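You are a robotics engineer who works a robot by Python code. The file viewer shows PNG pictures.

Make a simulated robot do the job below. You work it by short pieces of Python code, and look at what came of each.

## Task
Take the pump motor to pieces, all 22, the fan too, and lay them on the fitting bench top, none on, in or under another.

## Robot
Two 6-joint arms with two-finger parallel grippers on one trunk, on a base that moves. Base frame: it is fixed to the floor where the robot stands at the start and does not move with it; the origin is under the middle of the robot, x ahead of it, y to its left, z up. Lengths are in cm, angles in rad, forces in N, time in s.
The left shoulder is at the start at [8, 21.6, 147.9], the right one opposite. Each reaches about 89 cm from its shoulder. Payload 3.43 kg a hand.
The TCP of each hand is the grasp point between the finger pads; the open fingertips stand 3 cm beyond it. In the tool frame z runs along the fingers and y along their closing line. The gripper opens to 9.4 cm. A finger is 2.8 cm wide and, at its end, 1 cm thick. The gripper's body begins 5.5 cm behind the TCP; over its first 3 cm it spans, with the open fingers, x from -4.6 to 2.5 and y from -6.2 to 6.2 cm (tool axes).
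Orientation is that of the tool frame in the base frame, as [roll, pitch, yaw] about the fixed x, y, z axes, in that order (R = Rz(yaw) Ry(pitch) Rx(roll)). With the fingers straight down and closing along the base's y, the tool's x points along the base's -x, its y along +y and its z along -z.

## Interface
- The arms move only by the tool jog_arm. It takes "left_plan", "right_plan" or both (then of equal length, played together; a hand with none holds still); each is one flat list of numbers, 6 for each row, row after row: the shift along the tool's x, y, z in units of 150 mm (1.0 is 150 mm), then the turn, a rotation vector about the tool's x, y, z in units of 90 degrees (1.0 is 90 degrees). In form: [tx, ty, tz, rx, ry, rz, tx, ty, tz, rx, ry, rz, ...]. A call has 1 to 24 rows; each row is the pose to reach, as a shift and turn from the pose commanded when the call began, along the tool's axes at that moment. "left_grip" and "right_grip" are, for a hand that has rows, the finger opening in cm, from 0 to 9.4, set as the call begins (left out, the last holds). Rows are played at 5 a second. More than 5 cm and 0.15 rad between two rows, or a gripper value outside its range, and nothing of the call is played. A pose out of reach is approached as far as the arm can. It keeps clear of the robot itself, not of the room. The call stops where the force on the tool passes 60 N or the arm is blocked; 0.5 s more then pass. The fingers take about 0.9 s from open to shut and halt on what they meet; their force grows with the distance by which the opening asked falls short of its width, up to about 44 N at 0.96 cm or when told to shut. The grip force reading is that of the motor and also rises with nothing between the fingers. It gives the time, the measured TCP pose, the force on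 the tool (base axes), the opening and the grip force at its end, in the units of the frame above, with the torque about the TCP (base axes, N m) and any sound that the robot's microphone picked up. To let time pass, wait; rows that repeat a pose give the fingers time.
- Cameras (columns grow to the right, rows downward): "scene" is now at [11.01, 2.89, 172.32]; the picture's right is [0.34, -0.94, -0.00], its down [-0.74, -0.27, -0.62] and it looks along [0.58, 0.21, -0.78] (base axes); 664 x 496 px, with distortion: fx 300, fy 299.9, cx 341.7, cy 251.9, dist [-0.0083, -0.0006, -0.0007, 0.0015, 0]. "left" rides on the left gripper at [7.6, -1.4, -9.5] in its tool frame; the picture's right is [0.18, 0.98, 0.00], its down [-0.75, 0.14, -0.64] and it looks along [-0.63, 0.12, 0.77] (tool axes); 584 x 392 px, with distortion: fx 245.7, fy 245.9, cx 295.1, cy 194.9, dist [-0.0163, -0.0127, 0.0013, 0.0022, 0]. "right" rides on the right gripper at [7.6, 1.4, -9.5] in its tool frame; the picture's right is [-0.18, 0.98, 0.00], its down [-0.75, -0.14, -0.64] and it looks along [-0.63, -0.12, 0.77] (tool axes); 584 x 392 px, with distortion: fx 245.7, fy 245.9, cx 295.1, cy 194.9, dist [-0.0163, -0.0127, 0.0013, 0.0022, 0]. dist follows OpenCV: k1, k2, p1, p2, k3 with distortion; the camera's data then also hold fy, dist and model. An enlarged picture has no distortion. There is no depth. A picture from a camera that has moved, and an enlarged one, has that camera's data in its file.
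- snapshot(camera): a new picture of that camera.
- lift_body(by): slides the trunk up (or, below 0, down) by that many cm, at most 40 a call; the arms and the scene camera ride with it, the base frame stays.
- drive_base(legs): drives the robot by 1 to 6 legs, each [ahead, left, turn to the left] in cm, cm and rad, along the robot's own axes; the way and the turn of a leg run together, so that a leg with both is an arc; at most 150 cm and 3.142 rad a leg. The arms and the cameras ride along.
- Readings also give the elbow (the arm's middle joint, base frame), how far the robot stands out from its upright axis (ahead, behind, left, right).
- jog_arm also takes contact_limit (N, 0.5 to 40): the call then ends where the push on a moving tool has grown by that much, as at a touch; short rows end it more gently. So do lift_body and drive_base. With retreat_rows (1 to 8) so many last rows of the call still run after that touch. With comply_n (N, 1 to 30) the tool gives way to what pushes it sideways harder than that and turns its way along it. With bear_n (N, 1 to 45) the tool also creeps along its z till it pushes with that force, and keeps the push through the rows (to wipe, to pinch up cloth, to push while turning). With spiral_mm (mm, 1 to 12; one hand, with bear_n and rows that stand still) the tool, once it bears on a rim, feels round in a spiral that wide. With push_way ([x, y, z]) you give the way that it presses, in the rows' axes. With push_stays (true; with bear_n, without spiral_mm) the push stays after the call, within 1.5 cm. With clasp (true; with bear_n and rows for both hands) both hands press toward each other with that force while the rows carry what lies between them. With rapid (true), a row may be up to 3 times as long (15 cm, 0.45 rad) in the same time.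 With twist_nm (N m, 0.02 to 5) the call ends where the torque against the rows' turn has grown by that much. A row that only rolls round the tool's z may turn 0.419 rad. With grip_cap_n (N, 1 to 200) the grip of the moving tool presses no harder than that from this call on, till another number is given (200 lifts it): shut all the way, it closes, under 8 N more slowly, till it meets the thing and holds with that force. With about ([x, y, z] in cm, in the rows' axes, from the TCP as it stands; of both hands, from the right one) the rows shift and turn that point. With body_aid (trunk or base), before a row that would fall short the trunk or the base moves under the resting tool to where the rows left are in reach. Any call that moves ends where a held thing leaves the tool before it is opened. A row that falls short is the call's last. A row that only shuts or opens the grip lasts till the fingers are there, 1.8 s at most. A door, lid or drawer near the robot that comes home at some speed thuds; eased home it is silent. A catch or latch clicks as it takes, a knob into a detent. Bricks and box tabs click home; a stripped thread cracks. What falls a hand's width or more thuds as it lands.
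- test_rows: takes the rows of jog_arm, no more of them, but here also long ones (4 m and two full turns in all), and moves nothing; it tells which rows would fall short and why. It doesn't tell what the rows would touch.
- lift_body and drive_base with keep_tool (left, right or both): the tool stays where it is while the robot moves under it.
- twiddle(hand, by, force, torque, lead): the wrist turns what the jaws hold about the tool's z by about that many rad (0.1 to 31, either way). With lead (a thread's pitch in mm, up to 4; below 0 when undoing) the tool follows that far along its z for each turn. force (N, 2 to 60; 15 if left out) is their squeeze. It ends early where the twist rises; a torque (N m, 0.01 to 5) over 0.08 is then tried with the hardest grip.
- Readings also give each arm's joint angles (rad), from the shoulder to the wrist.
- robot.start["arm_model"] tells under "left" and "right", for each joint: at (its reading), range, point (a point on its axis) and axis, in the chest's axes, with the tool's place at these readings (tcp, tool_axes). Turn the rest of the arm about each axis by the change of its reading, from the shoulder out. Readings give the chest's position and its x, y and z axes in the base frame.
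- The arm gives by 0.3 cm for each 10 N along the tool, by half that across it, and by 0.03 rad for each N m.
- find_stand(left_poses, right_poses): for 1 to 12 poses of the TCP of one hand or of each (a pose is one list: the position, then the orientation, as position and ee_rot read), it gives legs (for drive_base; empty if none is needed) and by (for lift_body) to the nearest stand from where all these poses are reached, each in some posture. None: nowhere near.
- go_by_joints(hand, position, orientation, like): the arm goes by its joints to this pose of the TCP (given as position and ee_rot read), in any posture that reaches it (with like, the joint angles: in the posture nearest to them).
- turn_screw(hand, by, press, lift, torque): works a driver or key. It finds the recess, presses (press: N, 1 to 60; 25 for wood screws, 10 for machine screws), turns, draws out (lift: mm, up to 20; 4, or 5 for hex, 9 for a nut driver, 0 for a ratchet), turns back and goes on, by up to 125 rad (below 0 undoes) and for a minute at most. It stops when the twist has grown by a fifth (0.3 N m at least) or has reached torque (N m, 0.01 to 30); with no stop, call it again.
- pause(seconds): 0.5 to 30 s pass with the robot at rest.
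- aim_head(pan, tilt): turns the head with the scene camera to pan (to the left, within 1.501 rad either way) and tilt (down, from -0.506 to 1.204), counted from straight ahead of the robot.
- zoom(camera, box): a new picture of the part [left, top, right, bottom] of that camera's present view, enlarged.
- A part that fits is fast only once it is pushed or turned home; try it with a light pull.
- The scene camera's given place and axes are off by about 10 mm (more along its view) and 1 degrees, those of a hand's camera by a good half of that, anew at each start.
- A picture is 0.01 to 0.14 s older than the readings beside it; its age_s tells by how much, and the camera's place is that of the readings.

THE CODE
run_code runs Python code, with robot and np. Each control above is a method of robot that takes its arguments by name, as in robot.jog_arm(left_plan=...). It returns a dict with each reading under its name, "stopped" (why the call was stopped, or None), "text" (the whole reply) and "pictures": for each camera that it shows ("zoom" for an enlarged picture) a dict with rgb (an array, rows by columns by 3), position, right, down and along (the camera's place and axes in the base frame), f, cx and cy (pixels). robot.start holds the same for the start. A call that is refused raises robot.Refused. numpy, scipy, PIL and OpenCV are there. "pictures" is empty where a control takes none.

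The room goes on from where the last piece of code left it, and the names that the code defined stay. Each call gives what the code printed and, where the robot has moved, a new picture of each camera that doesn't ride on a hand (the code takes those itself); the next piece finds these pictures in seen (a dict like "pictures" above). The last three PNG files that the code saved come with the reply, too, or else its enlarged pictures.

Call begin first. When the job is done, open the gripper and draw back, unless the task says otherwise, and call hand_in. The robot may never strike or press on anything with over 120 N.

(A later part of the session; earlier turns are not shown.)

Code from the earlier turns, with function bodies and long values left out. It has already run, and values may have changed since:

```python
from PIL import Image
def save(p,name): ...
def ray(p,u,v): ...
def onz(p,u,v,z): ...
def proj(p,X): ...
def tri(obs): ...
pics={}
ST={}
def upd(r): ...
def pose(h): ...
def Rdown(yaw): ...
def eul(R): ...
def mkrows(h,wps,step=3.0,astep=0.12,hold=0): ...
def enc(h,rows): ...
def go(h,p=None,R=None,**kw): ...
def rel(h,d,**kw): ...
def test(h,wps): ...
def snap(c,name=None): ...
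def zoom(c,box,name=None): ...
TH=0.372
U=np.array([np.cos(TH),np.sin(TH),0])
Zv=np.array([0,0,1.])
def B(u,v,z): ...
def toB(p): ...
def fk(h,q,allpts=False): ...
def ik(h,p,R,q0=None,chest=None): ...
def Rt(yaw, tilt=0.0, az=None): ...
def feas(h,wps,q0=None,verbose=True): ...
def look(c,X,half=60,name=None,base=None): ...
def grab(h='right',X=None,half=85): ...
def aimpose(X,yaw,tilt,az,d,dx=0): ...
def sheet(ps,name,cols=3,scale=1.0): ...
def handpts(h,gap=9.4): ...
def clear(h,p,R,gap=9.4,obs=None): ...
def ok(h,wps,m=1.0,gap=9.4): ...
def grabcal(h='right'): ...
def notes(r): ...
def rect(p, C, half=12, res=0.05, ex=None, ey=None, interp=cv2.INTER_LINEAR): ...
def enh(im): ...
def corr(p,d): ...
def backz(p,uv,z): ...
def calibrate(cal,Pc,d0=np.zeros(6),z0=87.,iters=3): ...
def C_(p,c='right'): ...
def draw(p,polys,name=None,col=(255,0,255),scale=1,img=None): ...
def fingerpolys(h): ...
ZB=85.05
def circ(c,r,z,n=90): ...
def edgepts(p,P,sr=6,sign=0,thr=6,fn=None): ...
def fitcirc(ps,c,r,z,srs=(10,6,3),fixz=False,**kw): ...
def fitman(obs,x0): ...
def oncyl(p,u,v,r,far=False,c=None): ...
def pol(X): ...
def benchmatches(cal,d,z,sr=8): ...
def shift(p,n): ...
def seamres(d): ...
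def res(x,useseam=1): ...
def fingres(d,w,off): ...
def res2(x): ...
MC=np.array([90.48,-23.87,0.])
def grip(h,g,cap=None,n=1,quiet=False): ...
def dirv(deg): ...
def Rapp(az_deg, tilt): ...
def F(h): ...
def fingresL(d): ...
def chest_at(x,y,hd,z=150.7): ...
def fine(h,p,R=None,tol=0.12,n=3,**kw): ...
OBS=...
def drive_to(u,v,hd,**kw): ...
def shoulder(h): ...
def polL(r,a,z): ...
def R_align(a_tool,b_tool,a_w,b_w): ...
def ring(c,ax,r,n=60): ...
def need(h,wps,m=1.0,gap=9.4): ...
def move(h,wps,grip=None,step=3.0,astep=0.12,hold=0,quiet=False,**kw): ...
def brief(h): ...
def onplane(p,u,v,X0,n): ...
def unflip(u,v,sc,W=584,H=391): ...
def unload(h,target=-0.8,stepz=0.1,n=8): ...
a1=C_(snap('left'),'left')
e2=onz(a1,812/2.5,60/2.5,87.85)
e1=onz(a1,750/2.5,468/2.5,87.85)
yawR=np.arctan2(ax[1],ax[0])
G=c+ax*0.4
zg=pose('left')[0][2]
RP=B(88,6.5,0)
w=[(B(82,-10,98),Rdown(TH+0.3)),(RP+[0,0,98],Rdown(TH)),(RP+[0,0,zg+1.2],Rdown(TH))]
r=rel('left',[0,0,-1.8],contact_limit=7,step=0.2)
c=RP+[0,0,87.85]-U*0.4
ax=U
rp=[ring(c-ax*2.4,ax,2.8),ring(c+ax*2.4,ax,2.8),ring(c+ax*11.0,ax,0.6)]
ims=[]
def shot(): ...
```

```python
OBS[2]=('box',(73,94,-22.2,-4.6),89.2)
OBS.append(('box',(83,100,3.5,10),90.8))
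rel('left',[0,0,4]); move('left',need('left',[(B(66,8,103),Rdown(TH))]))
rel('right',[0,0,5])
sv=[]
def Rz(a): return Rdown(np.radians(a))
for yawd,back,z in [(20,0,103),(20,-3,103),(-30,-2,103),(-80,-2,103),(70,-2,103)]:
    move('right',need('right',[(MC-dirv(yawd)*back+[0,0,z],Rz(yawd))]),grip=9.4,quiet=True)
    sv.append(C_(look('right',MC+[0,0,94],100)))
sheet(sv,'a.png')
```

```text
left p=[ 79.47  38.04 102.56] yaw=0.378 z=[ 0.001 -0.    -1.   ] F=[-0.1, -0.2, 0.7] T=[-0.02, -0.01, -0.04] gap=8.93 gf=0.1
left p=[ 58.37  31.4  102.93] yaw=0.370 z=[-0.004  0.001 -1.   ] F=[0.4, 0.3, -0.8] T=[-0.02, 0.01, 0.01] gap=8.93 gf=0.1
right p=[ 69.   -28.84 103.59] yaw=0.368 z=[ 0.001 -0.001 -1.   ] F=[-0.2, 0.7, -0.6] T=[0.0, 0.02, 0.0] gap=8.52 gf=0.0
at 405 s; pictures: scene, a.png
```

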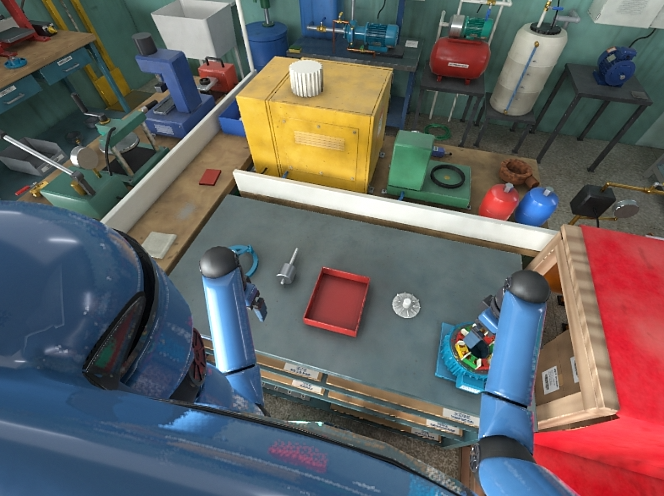

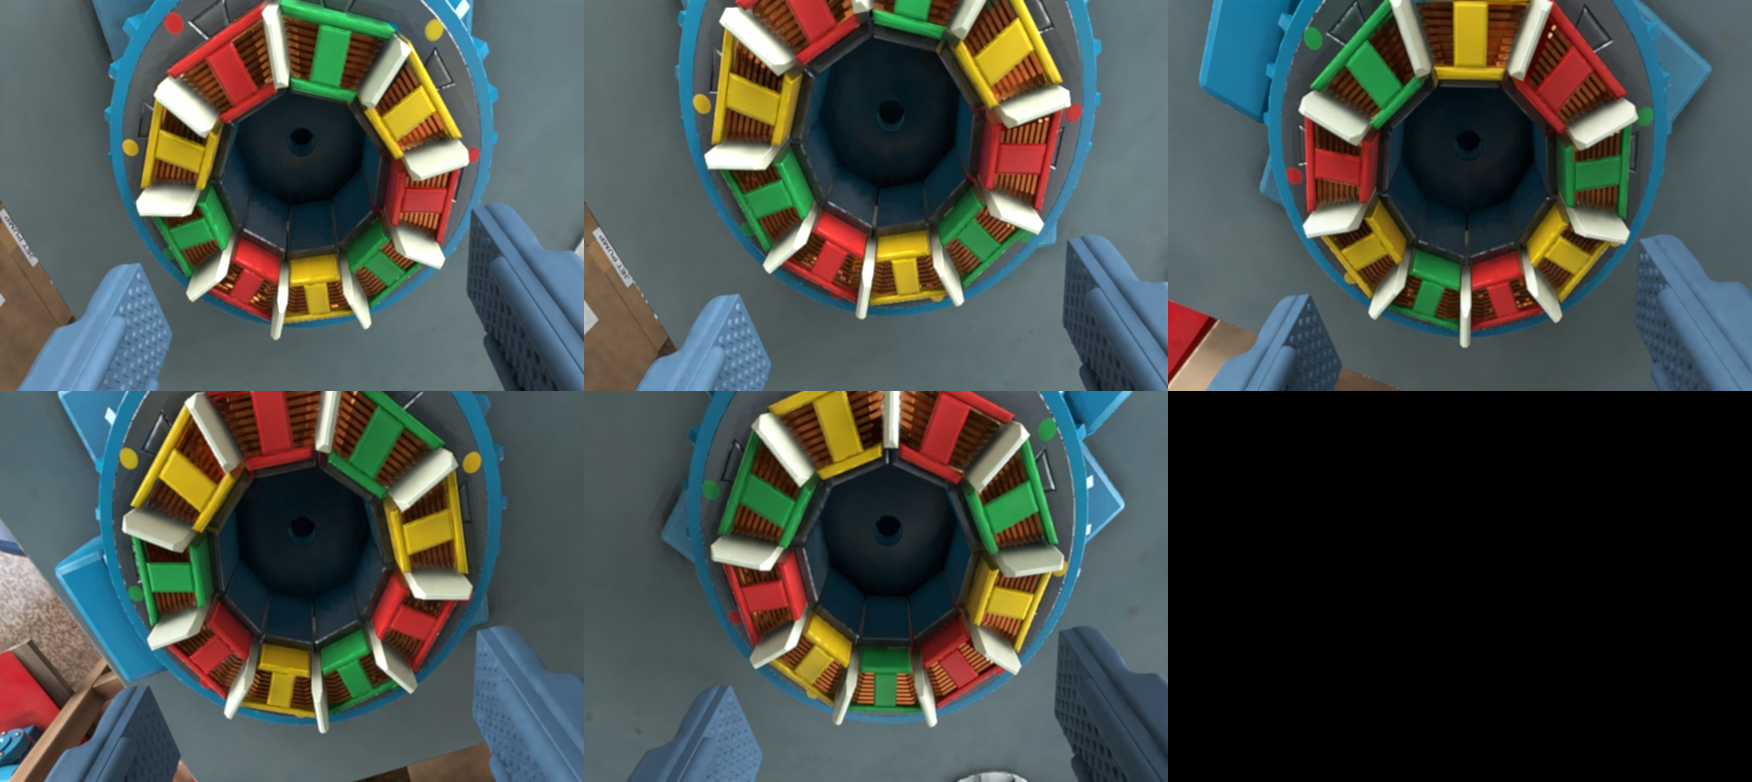

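```python
xo=fitcirc(sv,MC[:2],8.0,92.85,srs=(6,4,3))
ex=np.array([1.,0,0]); ey=np.array([0,-1.,0])
def med(z):
    ims=np.array([rect(p,[MC[0],MC[1],z],half=8.5,res=0.025,ex=ex,ey=ey) for p in sv]).astype(float)
    ims[ims.sum(-1)==0]=np.nan
    return np.nan_to_num(np.nanmean(ims,0)).astype(np.uint8)
import warnings; warnings.simplefilter('ignore')
sheet([med(z) for z in (94.0,94.4,94.8,95.8,96.2,96.6)],'a.png',scale=0.9)
```

```text
circle [ 90.394 -23.84    7.886  92.474] n 400 med 0.04451485577527459
at 405 s; pictures: a.png
```

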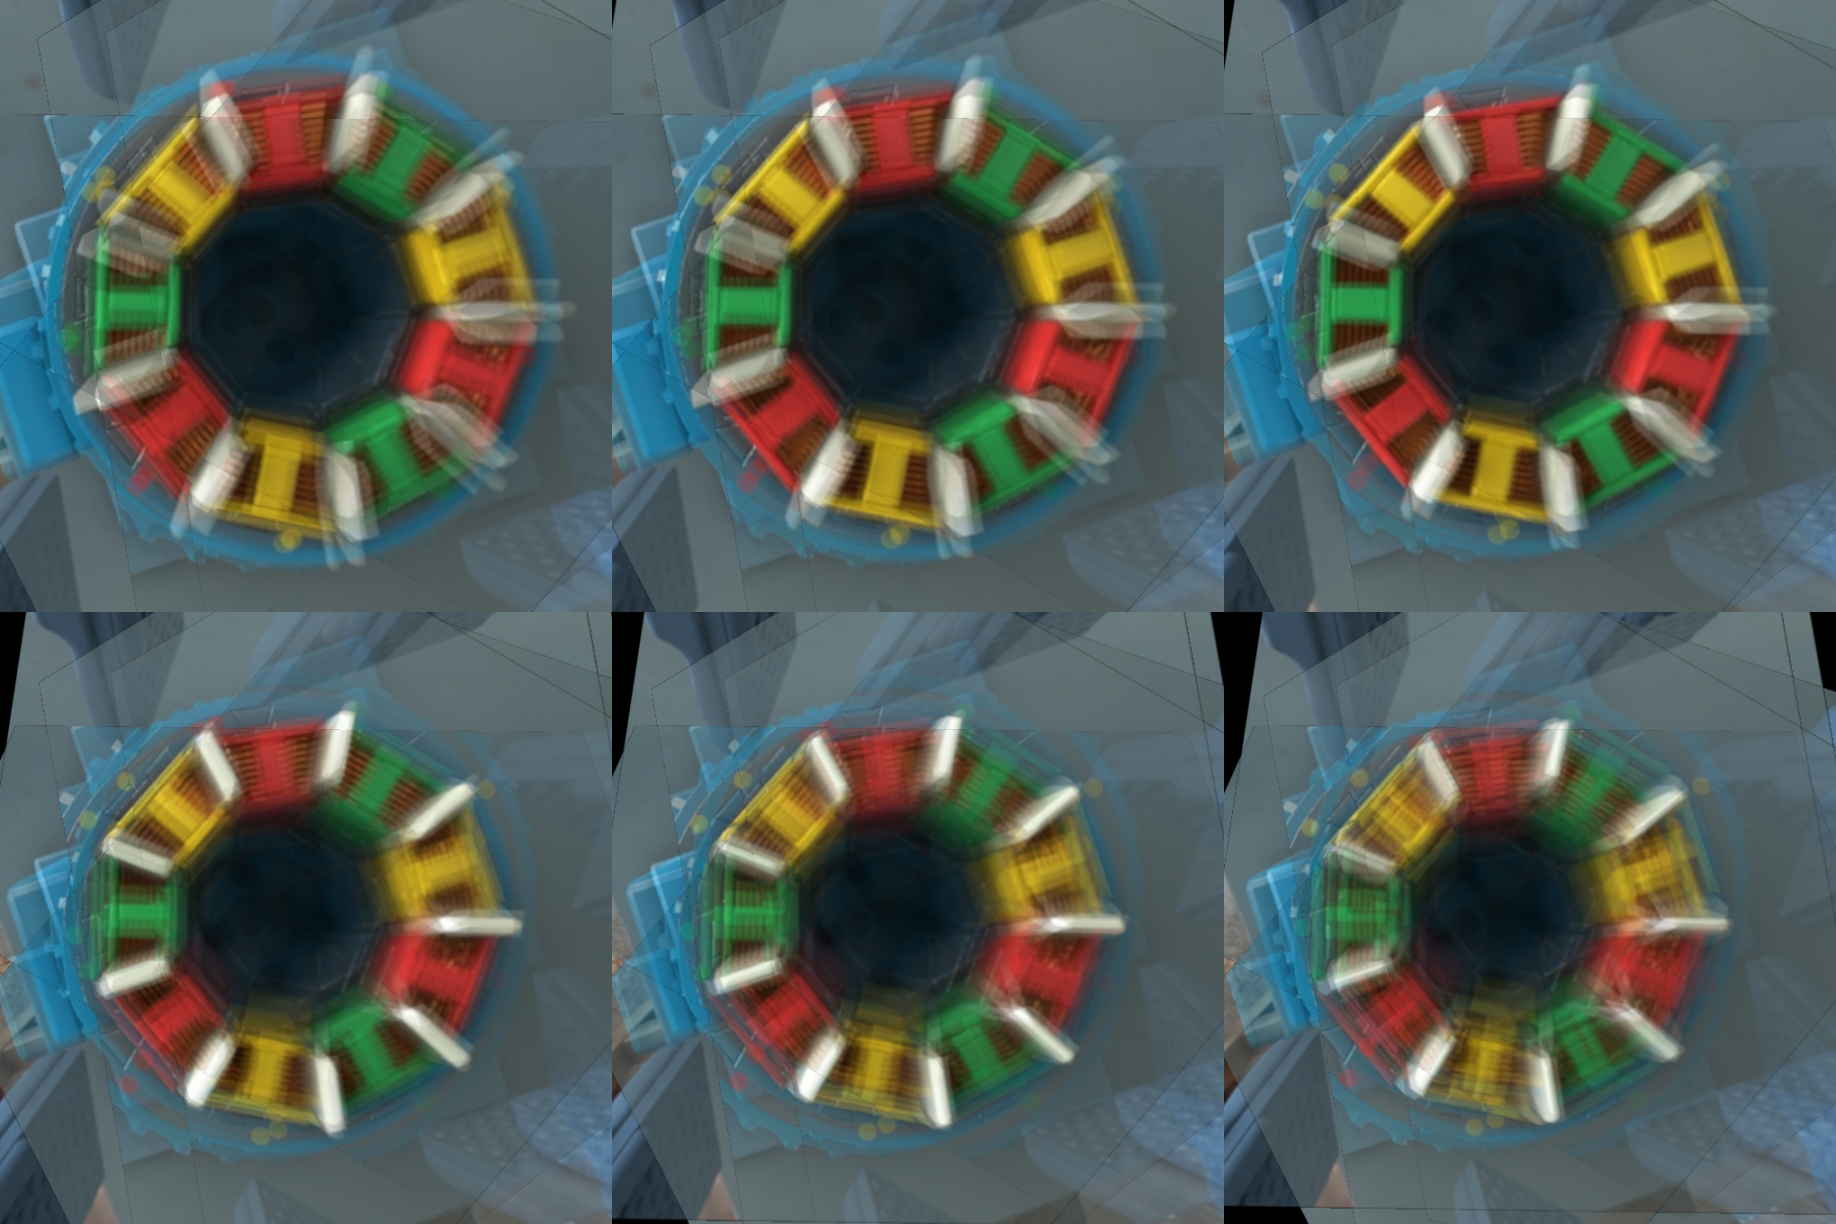

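```python
MC=np.array([90.43,-23.86,0.]); W0=-1.3
move('right',need('right',[(MC+[-3,0,103],Rdown(TH)),(B(60,-50,103),Rdown(TH)),(B(53,-50,102),Rdown(0.2))]))
upd(robot.aim_head(pan=-0.75,tilt=1.0)); s3=snap('scene')
sheet([pics['a'],s3],'a.png',cols=2,scale=1.4)
```

```text
right p=[ 67.54 -27.32 102.06] yaw=0.198 z=[ 0.006  0.003 -1.   ] F=[-0.6, 1.0, 0.7] T=[0.0, -0.02, 0.0] gap=9.4 gf=0.1
at 411 s; pictures: scene, a.png
```

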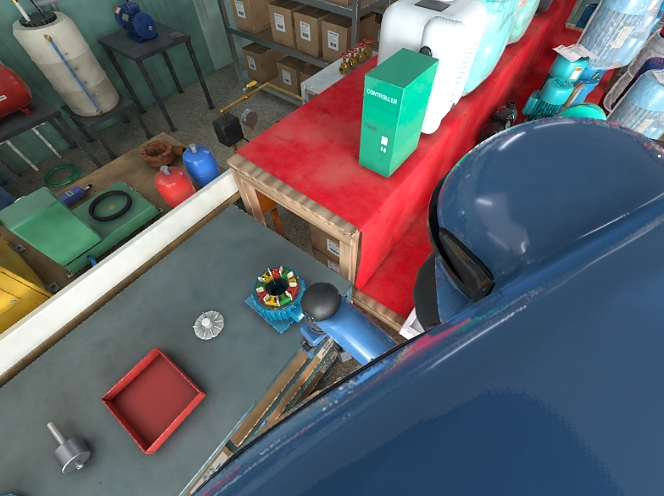

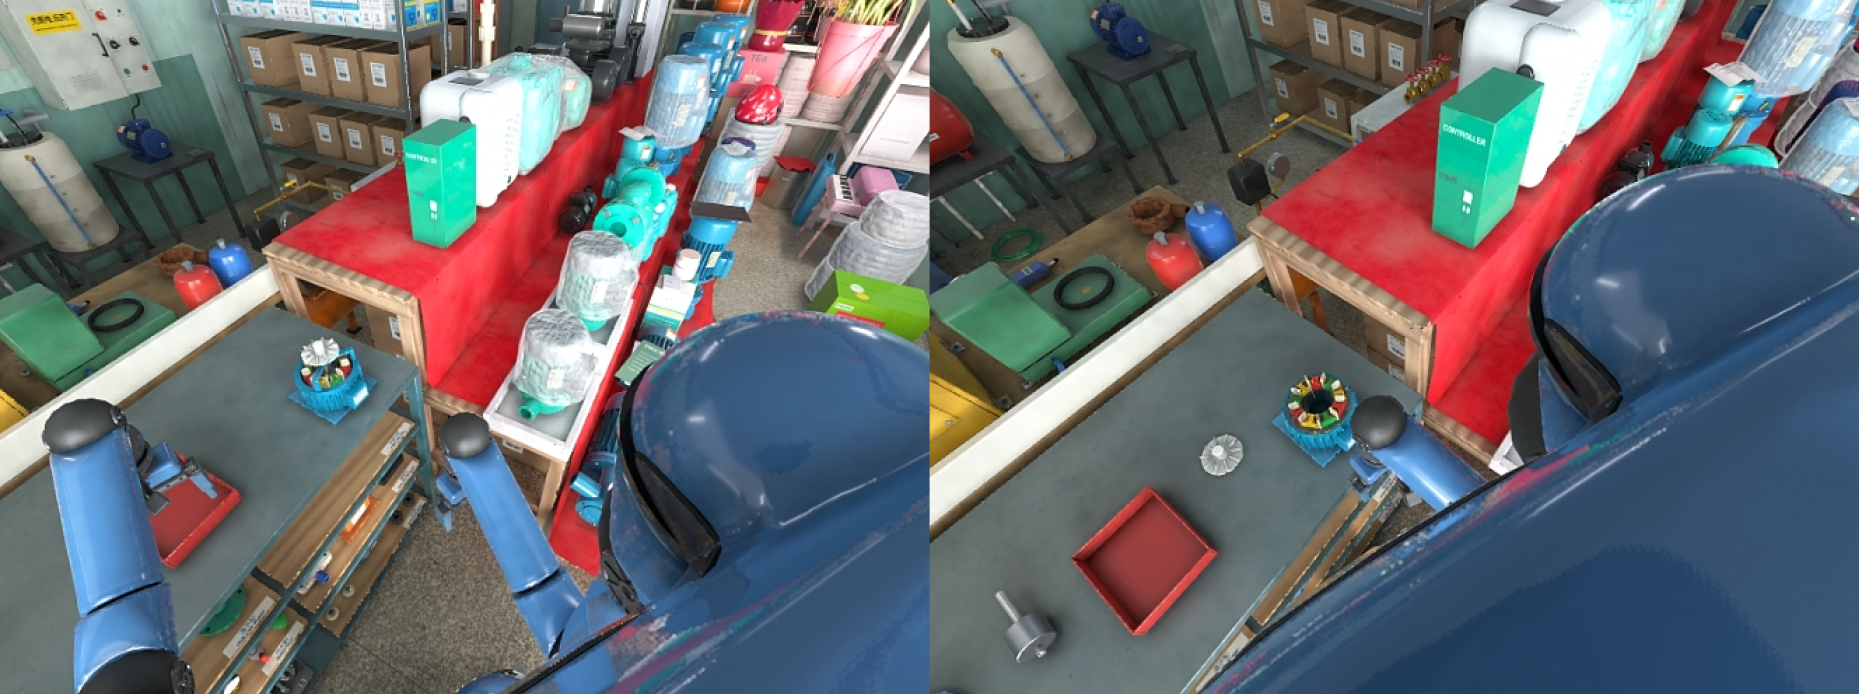

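```python
a=pics['a']
for nm,o in [('top near',[(a,297,213),(s3,355,233)]),('top far',[(a,190,177),(s3,227,160)]),('white tray',[(a,346,296),(s3,400,333)]),('bench corner',[(a,297,262),(s3,352,285)])]:
    X,e=tri(o); print(nm,toB(X),e)
bp=B(29,-33,0); ch=chest_at(bp[0],bp[1],0.1)
def wyaw(az,nat):
    y=az
    while y-nat>90: y-=180
    while y-nat<-90: y+=180
    return y
for k in range(9):
    az=W0+40*k; y=wyaw(az,-30); P=MC+dirv(az)*4.85
    print(k,round(az),round(y),[round(ik('left',P+[0,0,z],Rz(y),q0=[-0.6,0.6,0,1.2,0,-1.8,0.6+np.radians(y)*-1*0],chest=ch)[1],2) for z in(97.85,106,108)], round(clear('left',P+[0,0,97.85],Rz(y),2,obs=[OBS[3]]),1))
```

```text
top near [ 64.813 -79.069 102.214] [0.47, 0.47]
top far [119.075 -76.986 103.056] [0.35, 0.35]
white tray [ 39.27 -70.82  76.21] [0.51, 0.51]
bench corner [ 60.448 -70.96   85.366] [0.39, 0.39]
0 -1 -1 [np.float64(0.0), np.float64(0.0), np.float64(0.0)] 8.5
1 39 39 [np.float64(0.0), np.float64(0.0), np.float64(0.0)] 12.4
2 79 -101 [np.float64(0.0), np.float64(0.0), np.float64(0.0)] 14.8
3 119 -61 [np.float64(0.0), np.float64(0.0), np.float64(0.0)] 16.8
4 159 -21 [np.float64(0.0), np.float64(0.0), np.float64(0.0)] 13.5
5 199 19 [np.float64(0.0), np.float64(0.0), np.float64(0.0)] 11.7
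6 239 59 [np.float64(0.0), np.float64(0.0), np.float64(0.0)] 6.0
7 279 -81 [np.float64(0.0), np.float64(0.0), np.float64(0.0)] 7.3
8 319 -41 [np.float64(0.0), np.float64(0.0), np.float64(0.0)] 6.7
at 411 s; pictures: none, as the robot has not moved
```

```python
OBS[3]=('box',(50,125,-120,-76),105)
OBS[0]=('cyl',MC[:2],6.2,96.4); OBS[1]=('cyl',MC[:2],9,93)
drive_to(29,-32,0.1)
print(toB(pose('right')[0]),toB(pose('left')[0]))
upd(robot.aim_head(pan=0.0,tilt=1.0))
def wedge_pose(k,z):
    az=W0+40*k; y=wyaw(az,-30); return MC+dirv(az)*4.85+[0,0,z],Rz(y)
P,R=wedge_pose(4,103)
move('left',need('left',[(B(74,-25,103),Rz(-10)),(P,R)]),grip=2.0)
fine('left',P,R)
def wedge_poly(k,z0=94.6,z1=96.3):
    az=W0+40*k; d=dirv(az); return [MC+d*r+[0,0,z] for r,z in [(3.85,z0),(3.85,z1),(5.85,z1),(5.85,z0)]]
z=C_(look('left',P-[0,0,8],60),'left'); draw(z,[wedge_poly(k) for k in range(9)]+fingerpolys('left'),'a.png',scale=2);
```

```text
[1.2757253397894919, -4.7200894763063905, -0.096] [] None [ 29.052 -32.342   0.   ] 0.102
[ 50.968 -57.853 101.9  ] [ 69.364  -0.99  103.2  ]
left p=[ 85.63 -22.12 102.99] yaw=-0.371 z=[-0.002 -0.002 -1.   ] F=[-0.3, -0.5, 0.8] T=[-0.04, -0.01, -0.01] gap=2.02 gf=0.1
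left p=[ 85.91 -22.07 102.97] yaw=-0.369 z=[-0.001 -0.006 -1.   ] F=[0.1, -0.2, -0.2] T=[-0.01, 0.01, 0.02] gap=2.02 gf=0.1
at 421 s; pictures: scene, a.png
```

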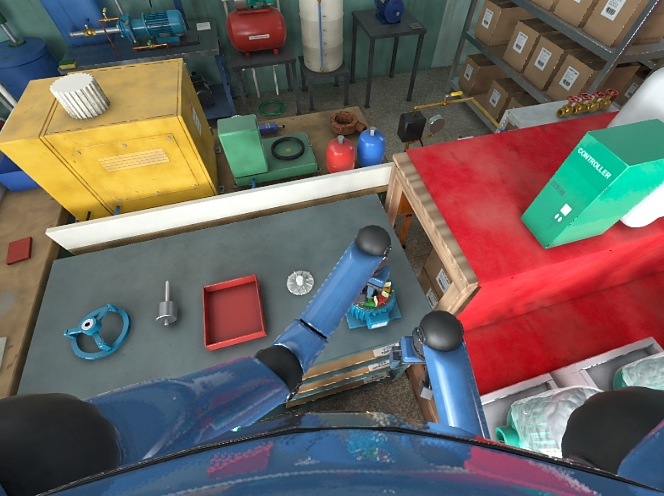

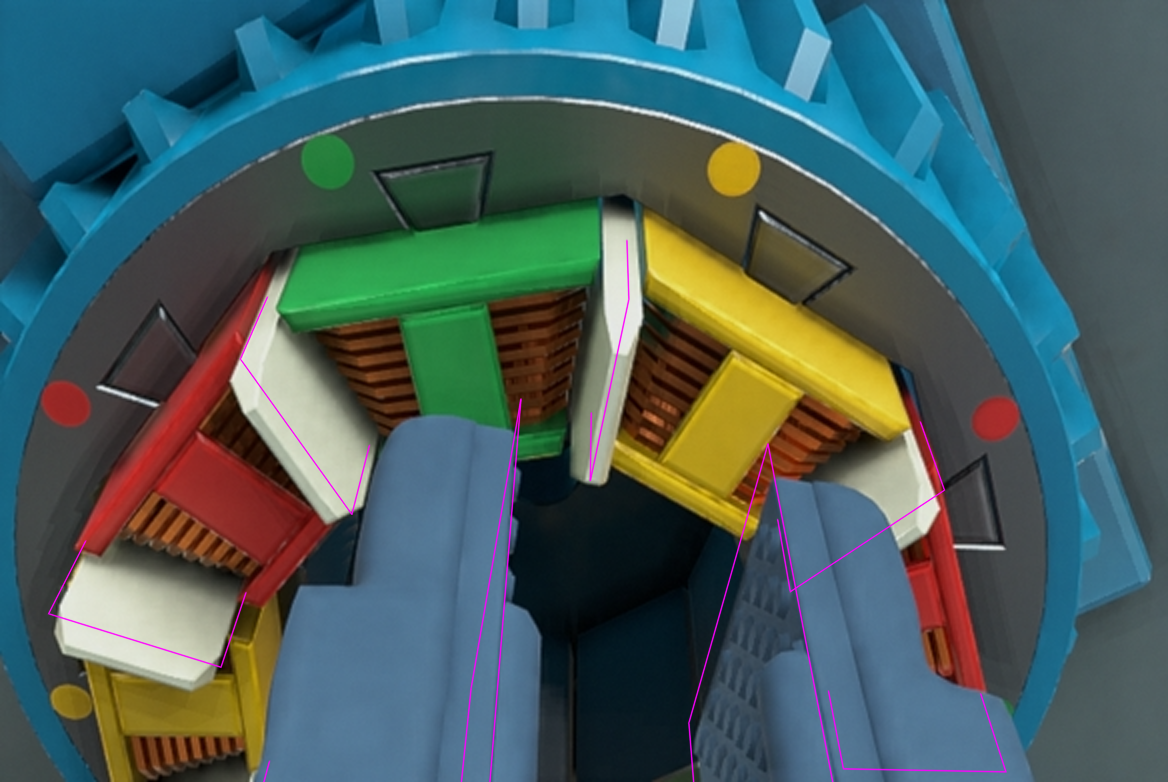

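```python
grip('left',1.5)
r=go('left',P*[1,1,0]+[0,0,98.6],R,contact_limit=4,step=0.8)
r=go('left',P*[1,1,0]+[0,0,97.0],R,contact_limit=2.5,step=0.15)
zt_=pose('left')[0][2]
rel('left',[0,0,0.12],hold=1)
grip('left',0,cap=200)
z=C_(look('left',P-[0,0,8],60),'left'); draw(z,[],'a.png',scale=1.5);
for i in range(4):
    r=rel('left',[0,0,0.3],step=0.15,hold=2)
    if r['stopped'] or F('left')[2]<-20: break
z=C_(look('left',P-[0,0,8],60),'left'); draw(z,[],'b.png',scale=1.5);
```

```text
left p=[ 85.93 -22.08 102.94] yaw=-0.369 z=[-0.001 -0.006 -1.   ] F=[-0.3, 0.1, 0.5] T=[0.01, 0.0, 0.03] gap=1.54 gf=0.0
left p=[ 85.83 -22.11  98.58] yaw=-0.372 z=[-0.004  0.004 -1.   ] F=[0.4, -0.6, -0.1] T=[-0.05, 0.01, -0.02] gap=1.54 gf=0.1
left p=[ 85.91 -22.07  97.95] yaw=-0.372 z=[-0.004  0.004 -1.   ] F=[-0.6, -0.5, 0.6] T=[0.0, -0.01, 0.0] gap=1.54 gf=0.5 TOUCH
left p=[ 86.   -22.09  98.09] yaw=-0.372 z=[-0.004  0.004 -1.   ] F=[0.2, 0.5, -0.5] T=[0.0, -0.01, -0.04] gap=1.54 gf=0.0
left p=[ 85.85 -22.03  98.1 ] yaw=-0.372 z=[ 0.006  0.005 -1.   ] F=[0.3, -0.6, 1.0] T=[0.01, 0.02, -0.02] gap=0.28 gf=43.8
left p=[ 85.79 -22.12  98.41] yaw=-0.372 z=[ 0.005  0.005 -1.   ] F=[-0.3, -0.1, 0.2] T=[-0.01, 0.03, -0.03] gap=0.28 gf=43.9
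left p=[ 85.7  -22.21  98.73] yaw=-0.372 z=[ 0.005  0.005 -1.   ] F=[0.3, -1.1, 0.2] T=[-0.03, 0.0, 0.01] gap=0.28 gf=44.3
left p=[ 85.86 -22.02  98.89] yaw=-0.372 z=[ 0.005  0.005 -1.   ] F=[-0.3, -0.4, 0.2] T=[-0.03, 0.04, -0.02] gap=0.28 gf=44.1
left p=[ 85.81 -22.12  99.29] yaw=-0.372 z=[ 0.005  0.005 -1.   ] F=[-0.3, -0.7, -0.5] T=[-0.01, 0.0, 0.0] gap=0.28 gf=44.3
at 430 s; pictures: scene, a.png, b.png
```

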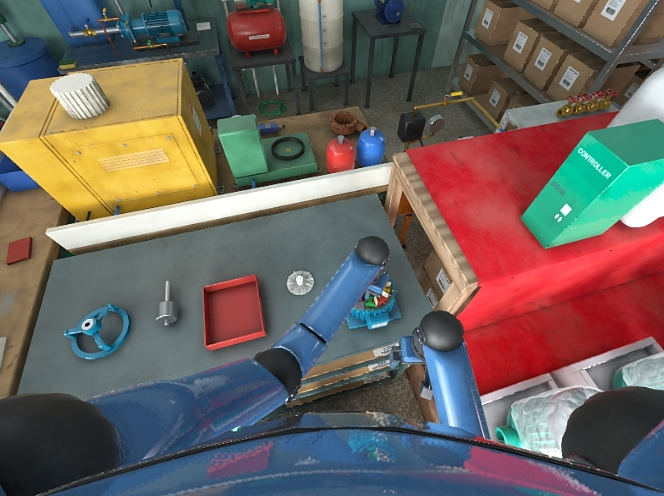

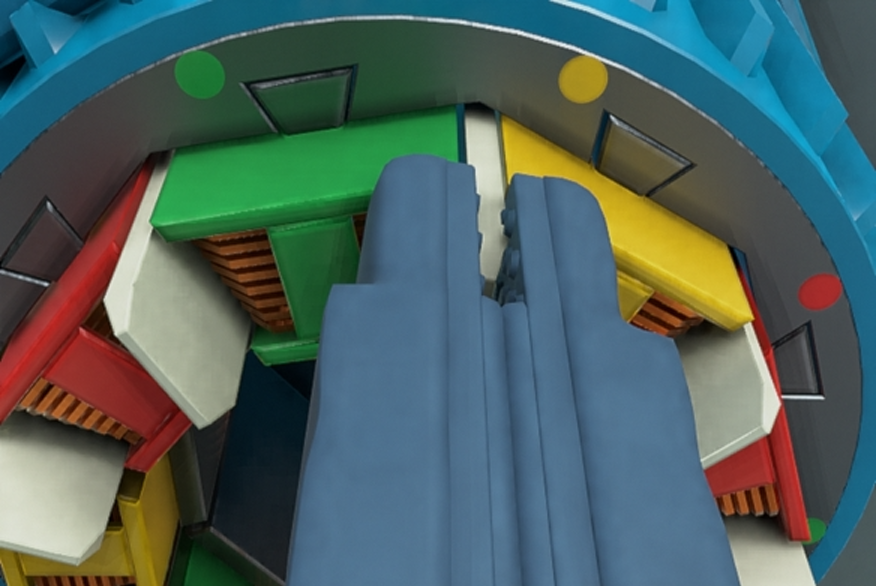

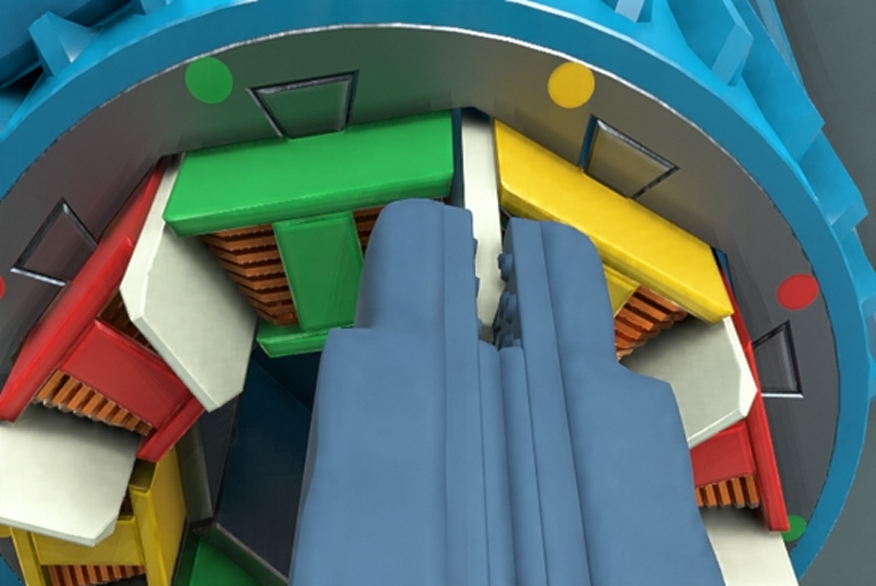

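```python
Pg=pose('left')[0]
r=go('left',[Pg[0]+0.05,Pg[1],107.5],R,contact_limit=6,step=0.6)
move('right',need('right',[(B(54,-56,100),Rapp(15,0.8))]))
zr=C_(look('right',P*[1,1,0]+[0,0,99],65))
p,Rr=pose('left')
Image.fromarray(draw(zr,[p+np.array([(-1,0,1.5),(-1,0,10),(1,0,10),(1,0,1.5)])@Rr.T],scale=2)[::-1,::-1]).save('a.png')
```

```text
left p=[ 85.97 -22.07 107.47] yaw=-0.370 z=[-0.002 -0.005 -1.   ] F=[0.3, 0.1, -0.5] T=[-0.03, -0.01, -0.04] gap=0.28 gf=43.6
right p=[ 70.57 -32.51  99.95] yaw=0.261 z=[ 0.693  0.184 -0.697] F=[0.3, 0.6, 0.4] T=[0.01, 0.02, 0.0] gap=9.4 gf=0.0
at 436 s; pictures: scene, a.png
```

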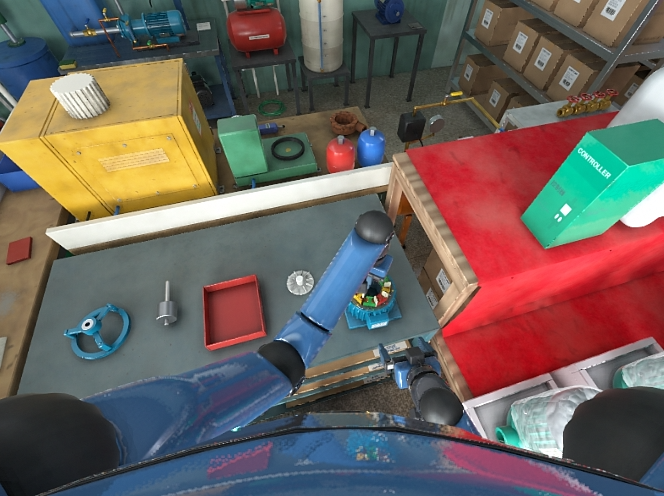

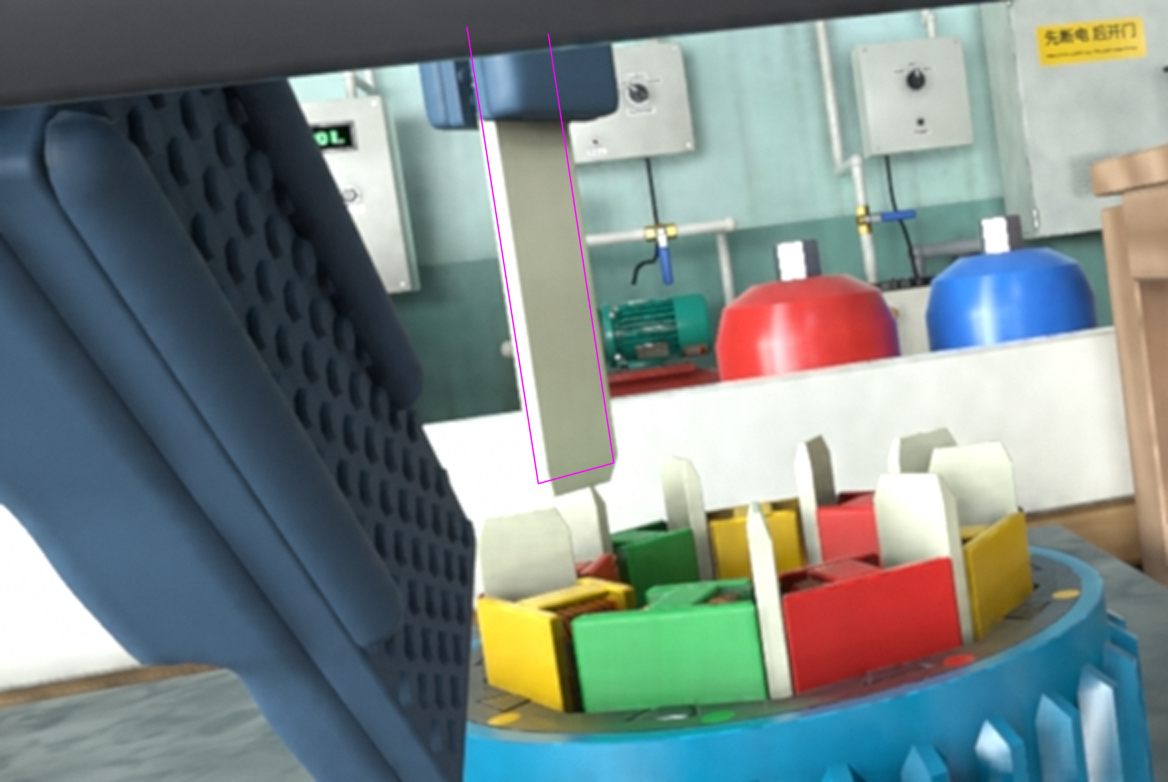

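```python
WT=10.35
def Rlay(dang,th):
    a=np.radians(dang); return Rt(a+np.pi/2,np.radians(th),a)
def lay_pose(tip,dang,th,h=0):
    R=Rlay(dang,th); return np.array([tip[0],tip[1],ZB+0.15+h])-R[:,2]*WT,R
DANG=np.degrees(TH)
for dang in (DANG,DANG+20):
  for v in (0,15,31):
    p,R=lay_pose(B(76.5,v,0),dang,62)
    q,e=ik('left',p,R,q0=[1.0,0,0,1.7,1.0,-1.2,0]); print(round(dang),v,toB(p),q,round(e,2),round(clear('left',p,R,1.0),2))
    w=[(B(74,-30,107),Rt(0,0.2,-0.3)),(B(68,v,102),Rlay(dang,10)),(p+[0,0,4],R),(p,R)]
    test('left',w)
```

```text
21 0 [67.361 -0.    90.059] [ 1.369 -0.436  0.     1.575  1.253 -0.977 -0.214] 0.0 2.07
left hand would fall short: row 3, 4, 5 (row 3: the arm would meet the robot's body; short by 5.1 cm and 0.314 rad; no clear posture reaches the last pose from here; it does with the base 10.0 cm ahead and 0.0 to the left; it does with the tool turned by [0.192, -0.489, 0.0] rad about the base axes; with body_aid the robot looks for a place from which the rows are in reach)
21 15 [67.361 15.    90.059] [ 1.601 -0.072  0.     1.283  1.167 -1.202 -0.224] 0.0 2.07
every row is in reach
21 31 [67.361 31.    90.059] [ 1.684  0.551  0.     0.371  1.247 -1.168 -0.543] 0.0 2.07
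every row is in reach
41 0 [67.913 -3.126 90.059] [ 0.738 -0.569  0.     1.638  1.668 -0.107 -0.155] 0.0 1.46
left hand would fall short: row 3, 4, 5 (row 3: the arm would meet the robot's body; short by 4.6 cm and 0.332 rad; no clear posture reaches the last pose from here; it does with the base 10.0 cm ahead and 0.0 to the left; it does with the tool turned by [0.087, 0.087, 0.227] rad about the base axes; with body_aid the robot looks for a place from which the rows are in reach)
41 15 [67.913 11.874 90.059] [ 1.421 -0.293  0.     1.481  1.256 -0.732 -0.041] 0.0 2.07
left hand would fall short: row 4, 5 (row 4: the arm would meet the robot's body; short by 4.1 cm and 0.593 rad; no clear posture reaches the last pose from here; it does with the base 10.0 cm ahead and 0.0 to the left; it does with the tool turned by [0.175, -0.192, 0.0] rad about the base axes; with body_aid the robot looks for a place from which the rows are in reach)
41 31 [67.913 27.874 90.059] [ 1.6    0.134  0.     1.042  1.249 -0.886 -0.129] 0.0 2.07
every row is in reach
at 436 s; pictures: scene
```

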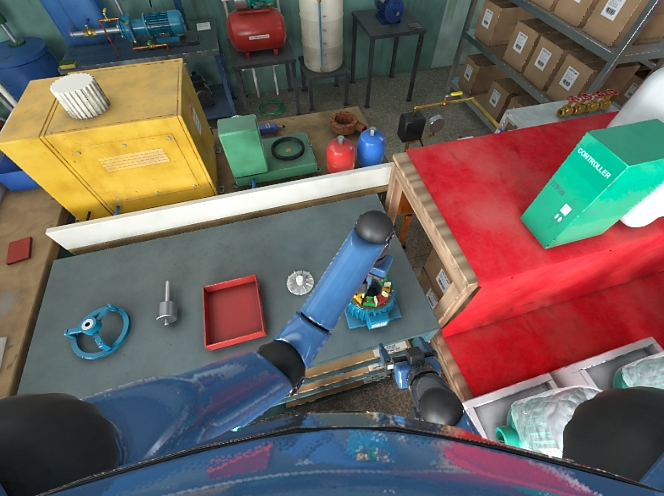

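```python
DANG=np.degrees(TH)+90
def Rlay(dang,th,side=-1):
    a=np.radians(dang); return Rt(a+side*np.pi/2,np.radians(th),a)
for u,v in [(75.5,36),(65,36),(78,22),(65,22)]:
    p,R=lay_pose(B(u,v,0),DANG,62)
    q,e=ik('left',p,R,q0=[1.0,0,0,1.7,-1.0,-1.2,2.0]); print(u,v,toB(p),q,round(e,2),round(clear('left',p,R,1.0),2),R[:,0])
    w=[(B(74,-30,107),Rt(0,0.2,-0.3)),(B(u,v-14,102),Rlay(DANG,20)),(p+[0,0,4],R),(p,R)]
    test('left',w)
```

```text
75.5 36 [75.5   26.861 90.059] [ 0.863  0.263  0.     0.862 -1.291 -0.865  0.189] 0.0 0.64 [-0.932 -0.363 -0.   ]
every row is in reach
65 36 [65.    26.861 90.059] [ 1.048 -0.004  0.     1.209 -1.238 -0.726  0.011] 0.0 2.07 [-0.932 -0.363 -0.   ]
every row is in reach
78 22 [78.    12.861 90.059] [ 0.5    0.143  0.     1.03  -1.18  -1.193  0.264] 0.0 0.4 [-0.932 -0.363 -0.   ]
every row is in reach
65 22 [65.    12.861 90.059] [ 0.624 -0.215  0.     1.418 -1.194 -1.097  0.185] 0.0 2.07 [-0.932 -0.363 -0.   ]
left hand would fall short: row 3, 4 (row 3: the arm would meet the robot's body; short by 8.1 cm and 0.646 rad; another posture of the arm reaches the last pose; with body_aid the robot looks for a place from which the rows are in reach)
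at 436 s; pictures: scene
```

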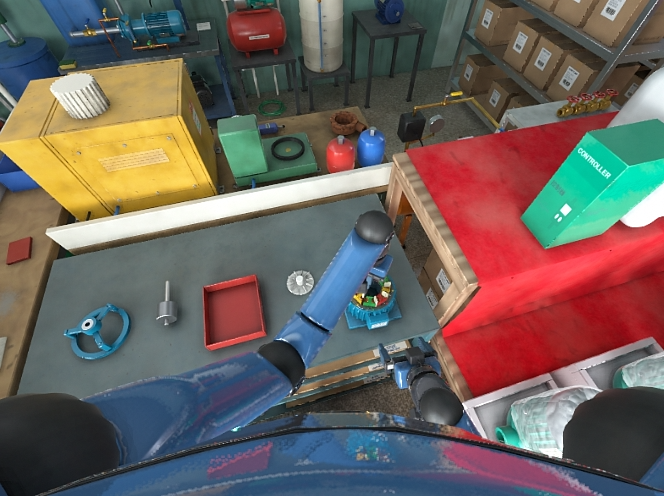

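```python
def Rlay(dang,th,side=1):
    a=np.radians(dang); return Rt(a+side*np.pi/2,np.radians(th),a)
SLOT=[]
for i in range(9):
    top=B(67.0,9.5+3.6*i,0); dang=np.degrees(TH)+[-12,-8,-4,0,4,8,12,16,20][i]
    SLOT.append((top+dirv(dang)*8.8,dang))
    p,R=lay_pose(*SLOT[-1],60)
    q,e=ik('left',p,R,q0=[1.5,0,0,1.3,1.2,-1.1,0]); print(i,toB(SLOT[-1][0]),q,round(e,2),round(clear('left',p,R,1.0),2))
    w=[(B(74,-30,107),Rt(0,0.2,-0.3)),(p+[0,0,12],Rlay(dang,15)),(p+[0,0,4],R),(p,R),(p-dirv(dang)*3+[0,0,2],Rlay(dang,35))]
    test('left',w)
```

```text
0 [75.608  7.67   0.   ] [ 1.579 -0.131  0.     1.375  1.082 -1.367 -0.262] 0.0 2.48
every row is in reach
1 [75.714 11.875  0.   ] [ 1.606 -0.069  0.     1.313  1.092 -1.331 -0.243] 0.0 2.48
every row is in reach
2 [75.779 16.086  0.   ] [ 1.626 -0.005  0.     1.243  1.103 -1.288 -0.226] 0.0 2.48
every row is in reach
3 [75.8 20.3  0. ] [ 1.642  0.063  0.     1.164  1.117 -1.237 -0.213] 0.0 2.48
every row is in reach
4 [75.779 24.514  0.   ] [ 1.653  0.136  0.     1.073  1.135 -1.179 -0.205] 0.0 2.48
every row is in reach
5 [75.714 28.725  0.   ] [ 1.661  0.215  0.     0.966  1.158 -1.115 -0.207] 0.0 2.48
every row is in reach
6 [75.608 32.93   0.   ] [ 1.666  0.304  0.     0.835  1.193 -1.044 -0.225] 0.0 2.48
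every row is in reach
7 [75.459 37.126  0.   ] [ 1.668  0.413  0.     0.66   1.249 -0.965 -0.274] 0.0 2.48
every row is in reach
8 [75.269 41.31   0.   ] [ 1.669  0.623  0.     0.268  1.414 -0.865 -0.48 ] 0.0 2.48
every row is in reach
at 436 s; pictures: scene
```

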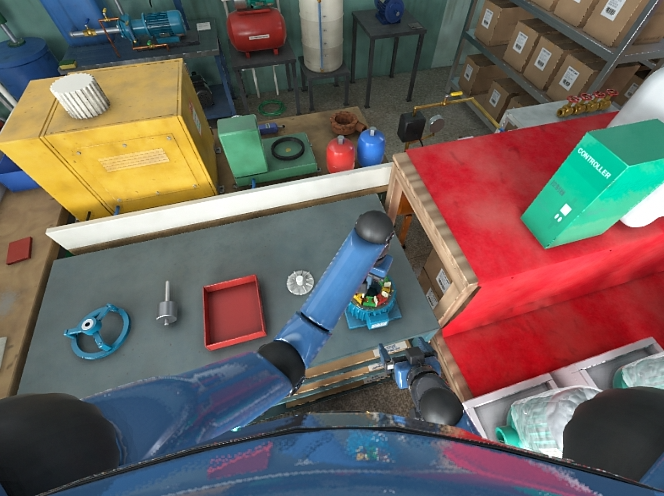

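```python
def carry_wedge(i,th=62):
    tip,dang=SLOT[i]; p,R=lay_pose(tip,dang,th,h=0.05)
    w=[(B(76,-38,107),Rt(-0.2,0.15,-0.3)),(B(72,-8,104.5),Rt(0.9,0.2,0.4)),(p+[0,0,12],Rlay(dang,15)),(p+[0,0,3.5],R)]
    move('left',need('left',w,gap=0.5),step=3,astep=0.12,quiet=True)
    fine('left',p+[0,0,1.2],R,tol=0.2,n=1)
    return go('left',p,R,contact_limit=2.5,step=0.3)
def wpoly(tip,dang,z=None):
    d=dirv(dang); n=dirv(dang+90); t=np.array([tip[0],tip[1],ZB+0.3])
    return [t+n,t-n,t-n-d*8.8,t+n-d*8.8,t+n]
carry_wedge(3)
tip,dang=SLOT[3]; ctr=tip-dirv(dang)*5+[0,0,86]
i1=draw(C_(look('left',ctr,90),'left'),[wpoly(tip,dang)])
grip('left',1.6)
i2=draw(C_(look('left',ctr,90),'left'),[wpoly(tip,dang)])
sheet([np.rot90(i1),np.rot90(i2)],'a.png',cols=2,scale=1.5)
```

```text
left p=[54.73 43.14 91.32] yaw=1.949 z=[ 0.823  0.328 -0.465] F=[0.5, -1.1, -0.1] T=[0.03, 0.03, -0.05] gap=0.28 gf=44.1
left p=[54.43 43.09 90.01] yaw=1.940 z=[ 0.826  0.32  -0.465] F=[0.1, 0.2, -1.1] T=[0.02, 0.01, -0.01] gap=0.28 gf=44.2
left p=[54.44 43.09 90.01] yaw=1.940 z=[ 0.826  0.32  -0.465] F=[1.1, -0.5, -0.1] T=[-0.01, 0.02, -0.02] gap=1.54 gf=0.1
at 447 s; pictures: scene, a.png
```

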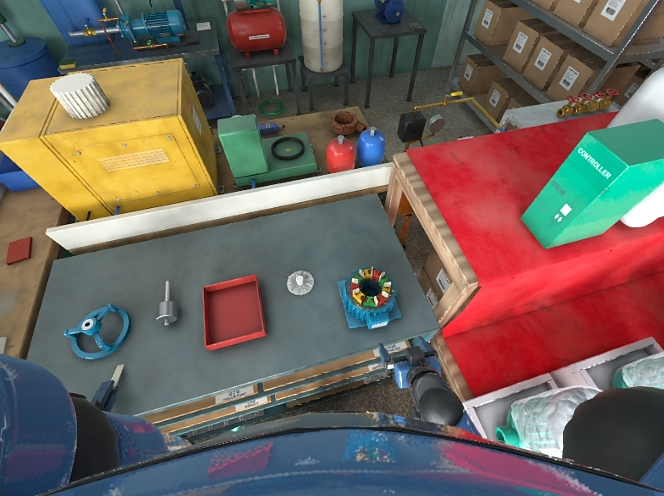

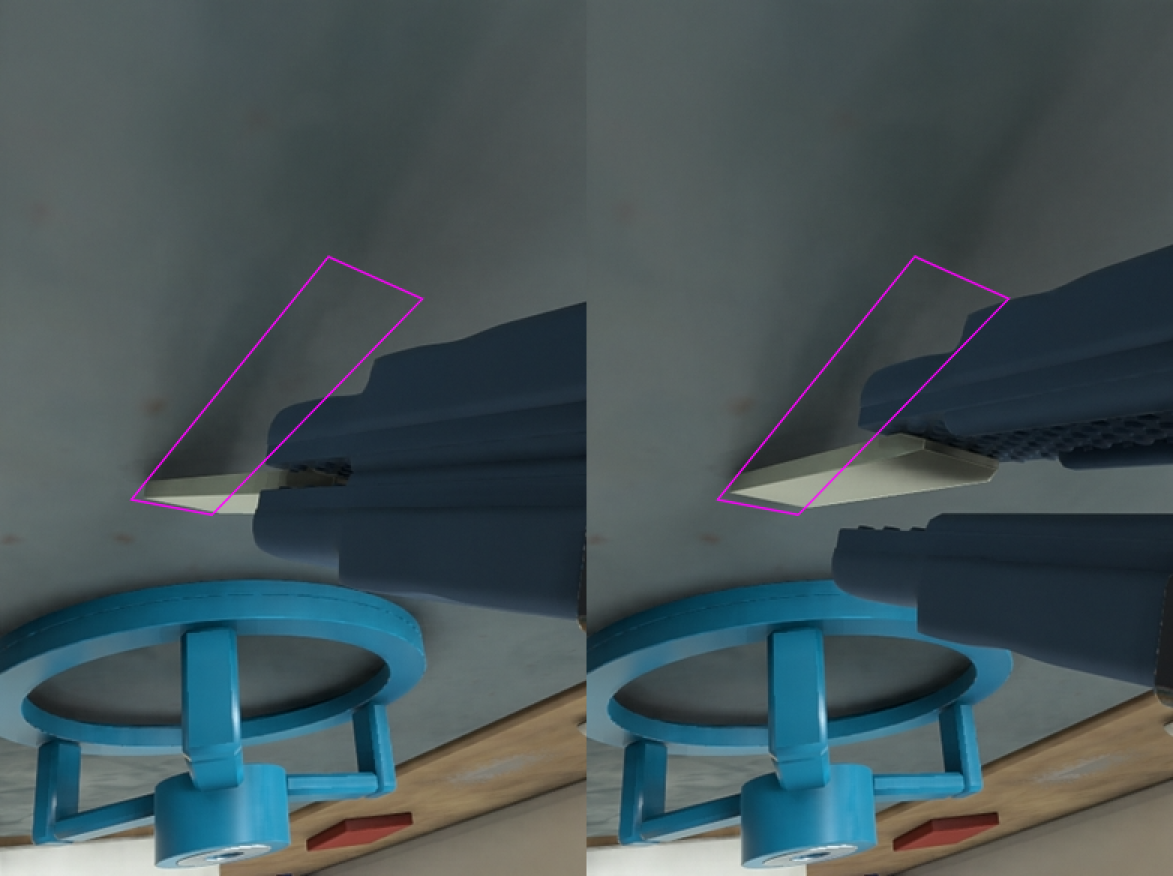

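```python
def finger_pose(tip,dang,th,back,hgt,g):
    R=Rlay(dang,th); s=-np.sign(R[2,1])
    X=np.array([tip[0],tip[1],ZB+hgt])-dirv(dang)*back
    return X-R@np.array([0,s*g/2,3.0]),R
def let_down(i,pics_=None):
    tip,dang=SLOT[i]; g=3.0
    grip('left',g,quiet=True)
    w=[finger_pose(tip,dang,th,b,h,g) for th,b,h in [(45,7.6,1.9),(22,8.7,1.1),(15,10.3,1.1)]]
    need('left',w,m=0.3,gap=g)
    if pics_ is None:
        r=move('left',w,step=0.6,astep=0.07,quiet=True)
    else:
        for x in w:
            r=move('left',[x],step=0.6,astep=0.07); pics_.append(draw(C_(look('left',ctr,90),'left'),[wpoly(tip,dang)]))
    assert not r['stopped']
    rel('left',[0,0,7],step=1.5,quiet=True)
    z=C_(look('left',tip-dirv(dang)*4.4+[0,0,ZB],110),'left')
    return draw(z,[wpoly(tip,dang)])
ims=[]; im=let_down(3,ims); sheet(ims+[im],'a.png',cols=2,scale=1.3)
```

```text
left p=[55.27 43.28 90.02] yaw=1.940 z=[ 0.656  0.253 -0.711] F=[-1.8, -0.6, 0.1] T=[0.02, 0.01, -0.02] gap=3.0 gf=0.0
left p=[55.47 43.44 89.49] yaw=1.943 z=[ 0.351  0.132 -0.927] F=[0.0, 0.0, -0.3] T=[0.02, 0.01, 0.02] gap=3.0 gf=0.0
left p=[54.19 42.97 89.61] yaw=1.943 z=[ 0.244  0.1   -0.965] F=[0.0, 1.2, -0.3] T=[-0.02, 0.01, -0.01] gap=3.0 gf=0.0
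at 453 s; pictures: scene, a.png
```

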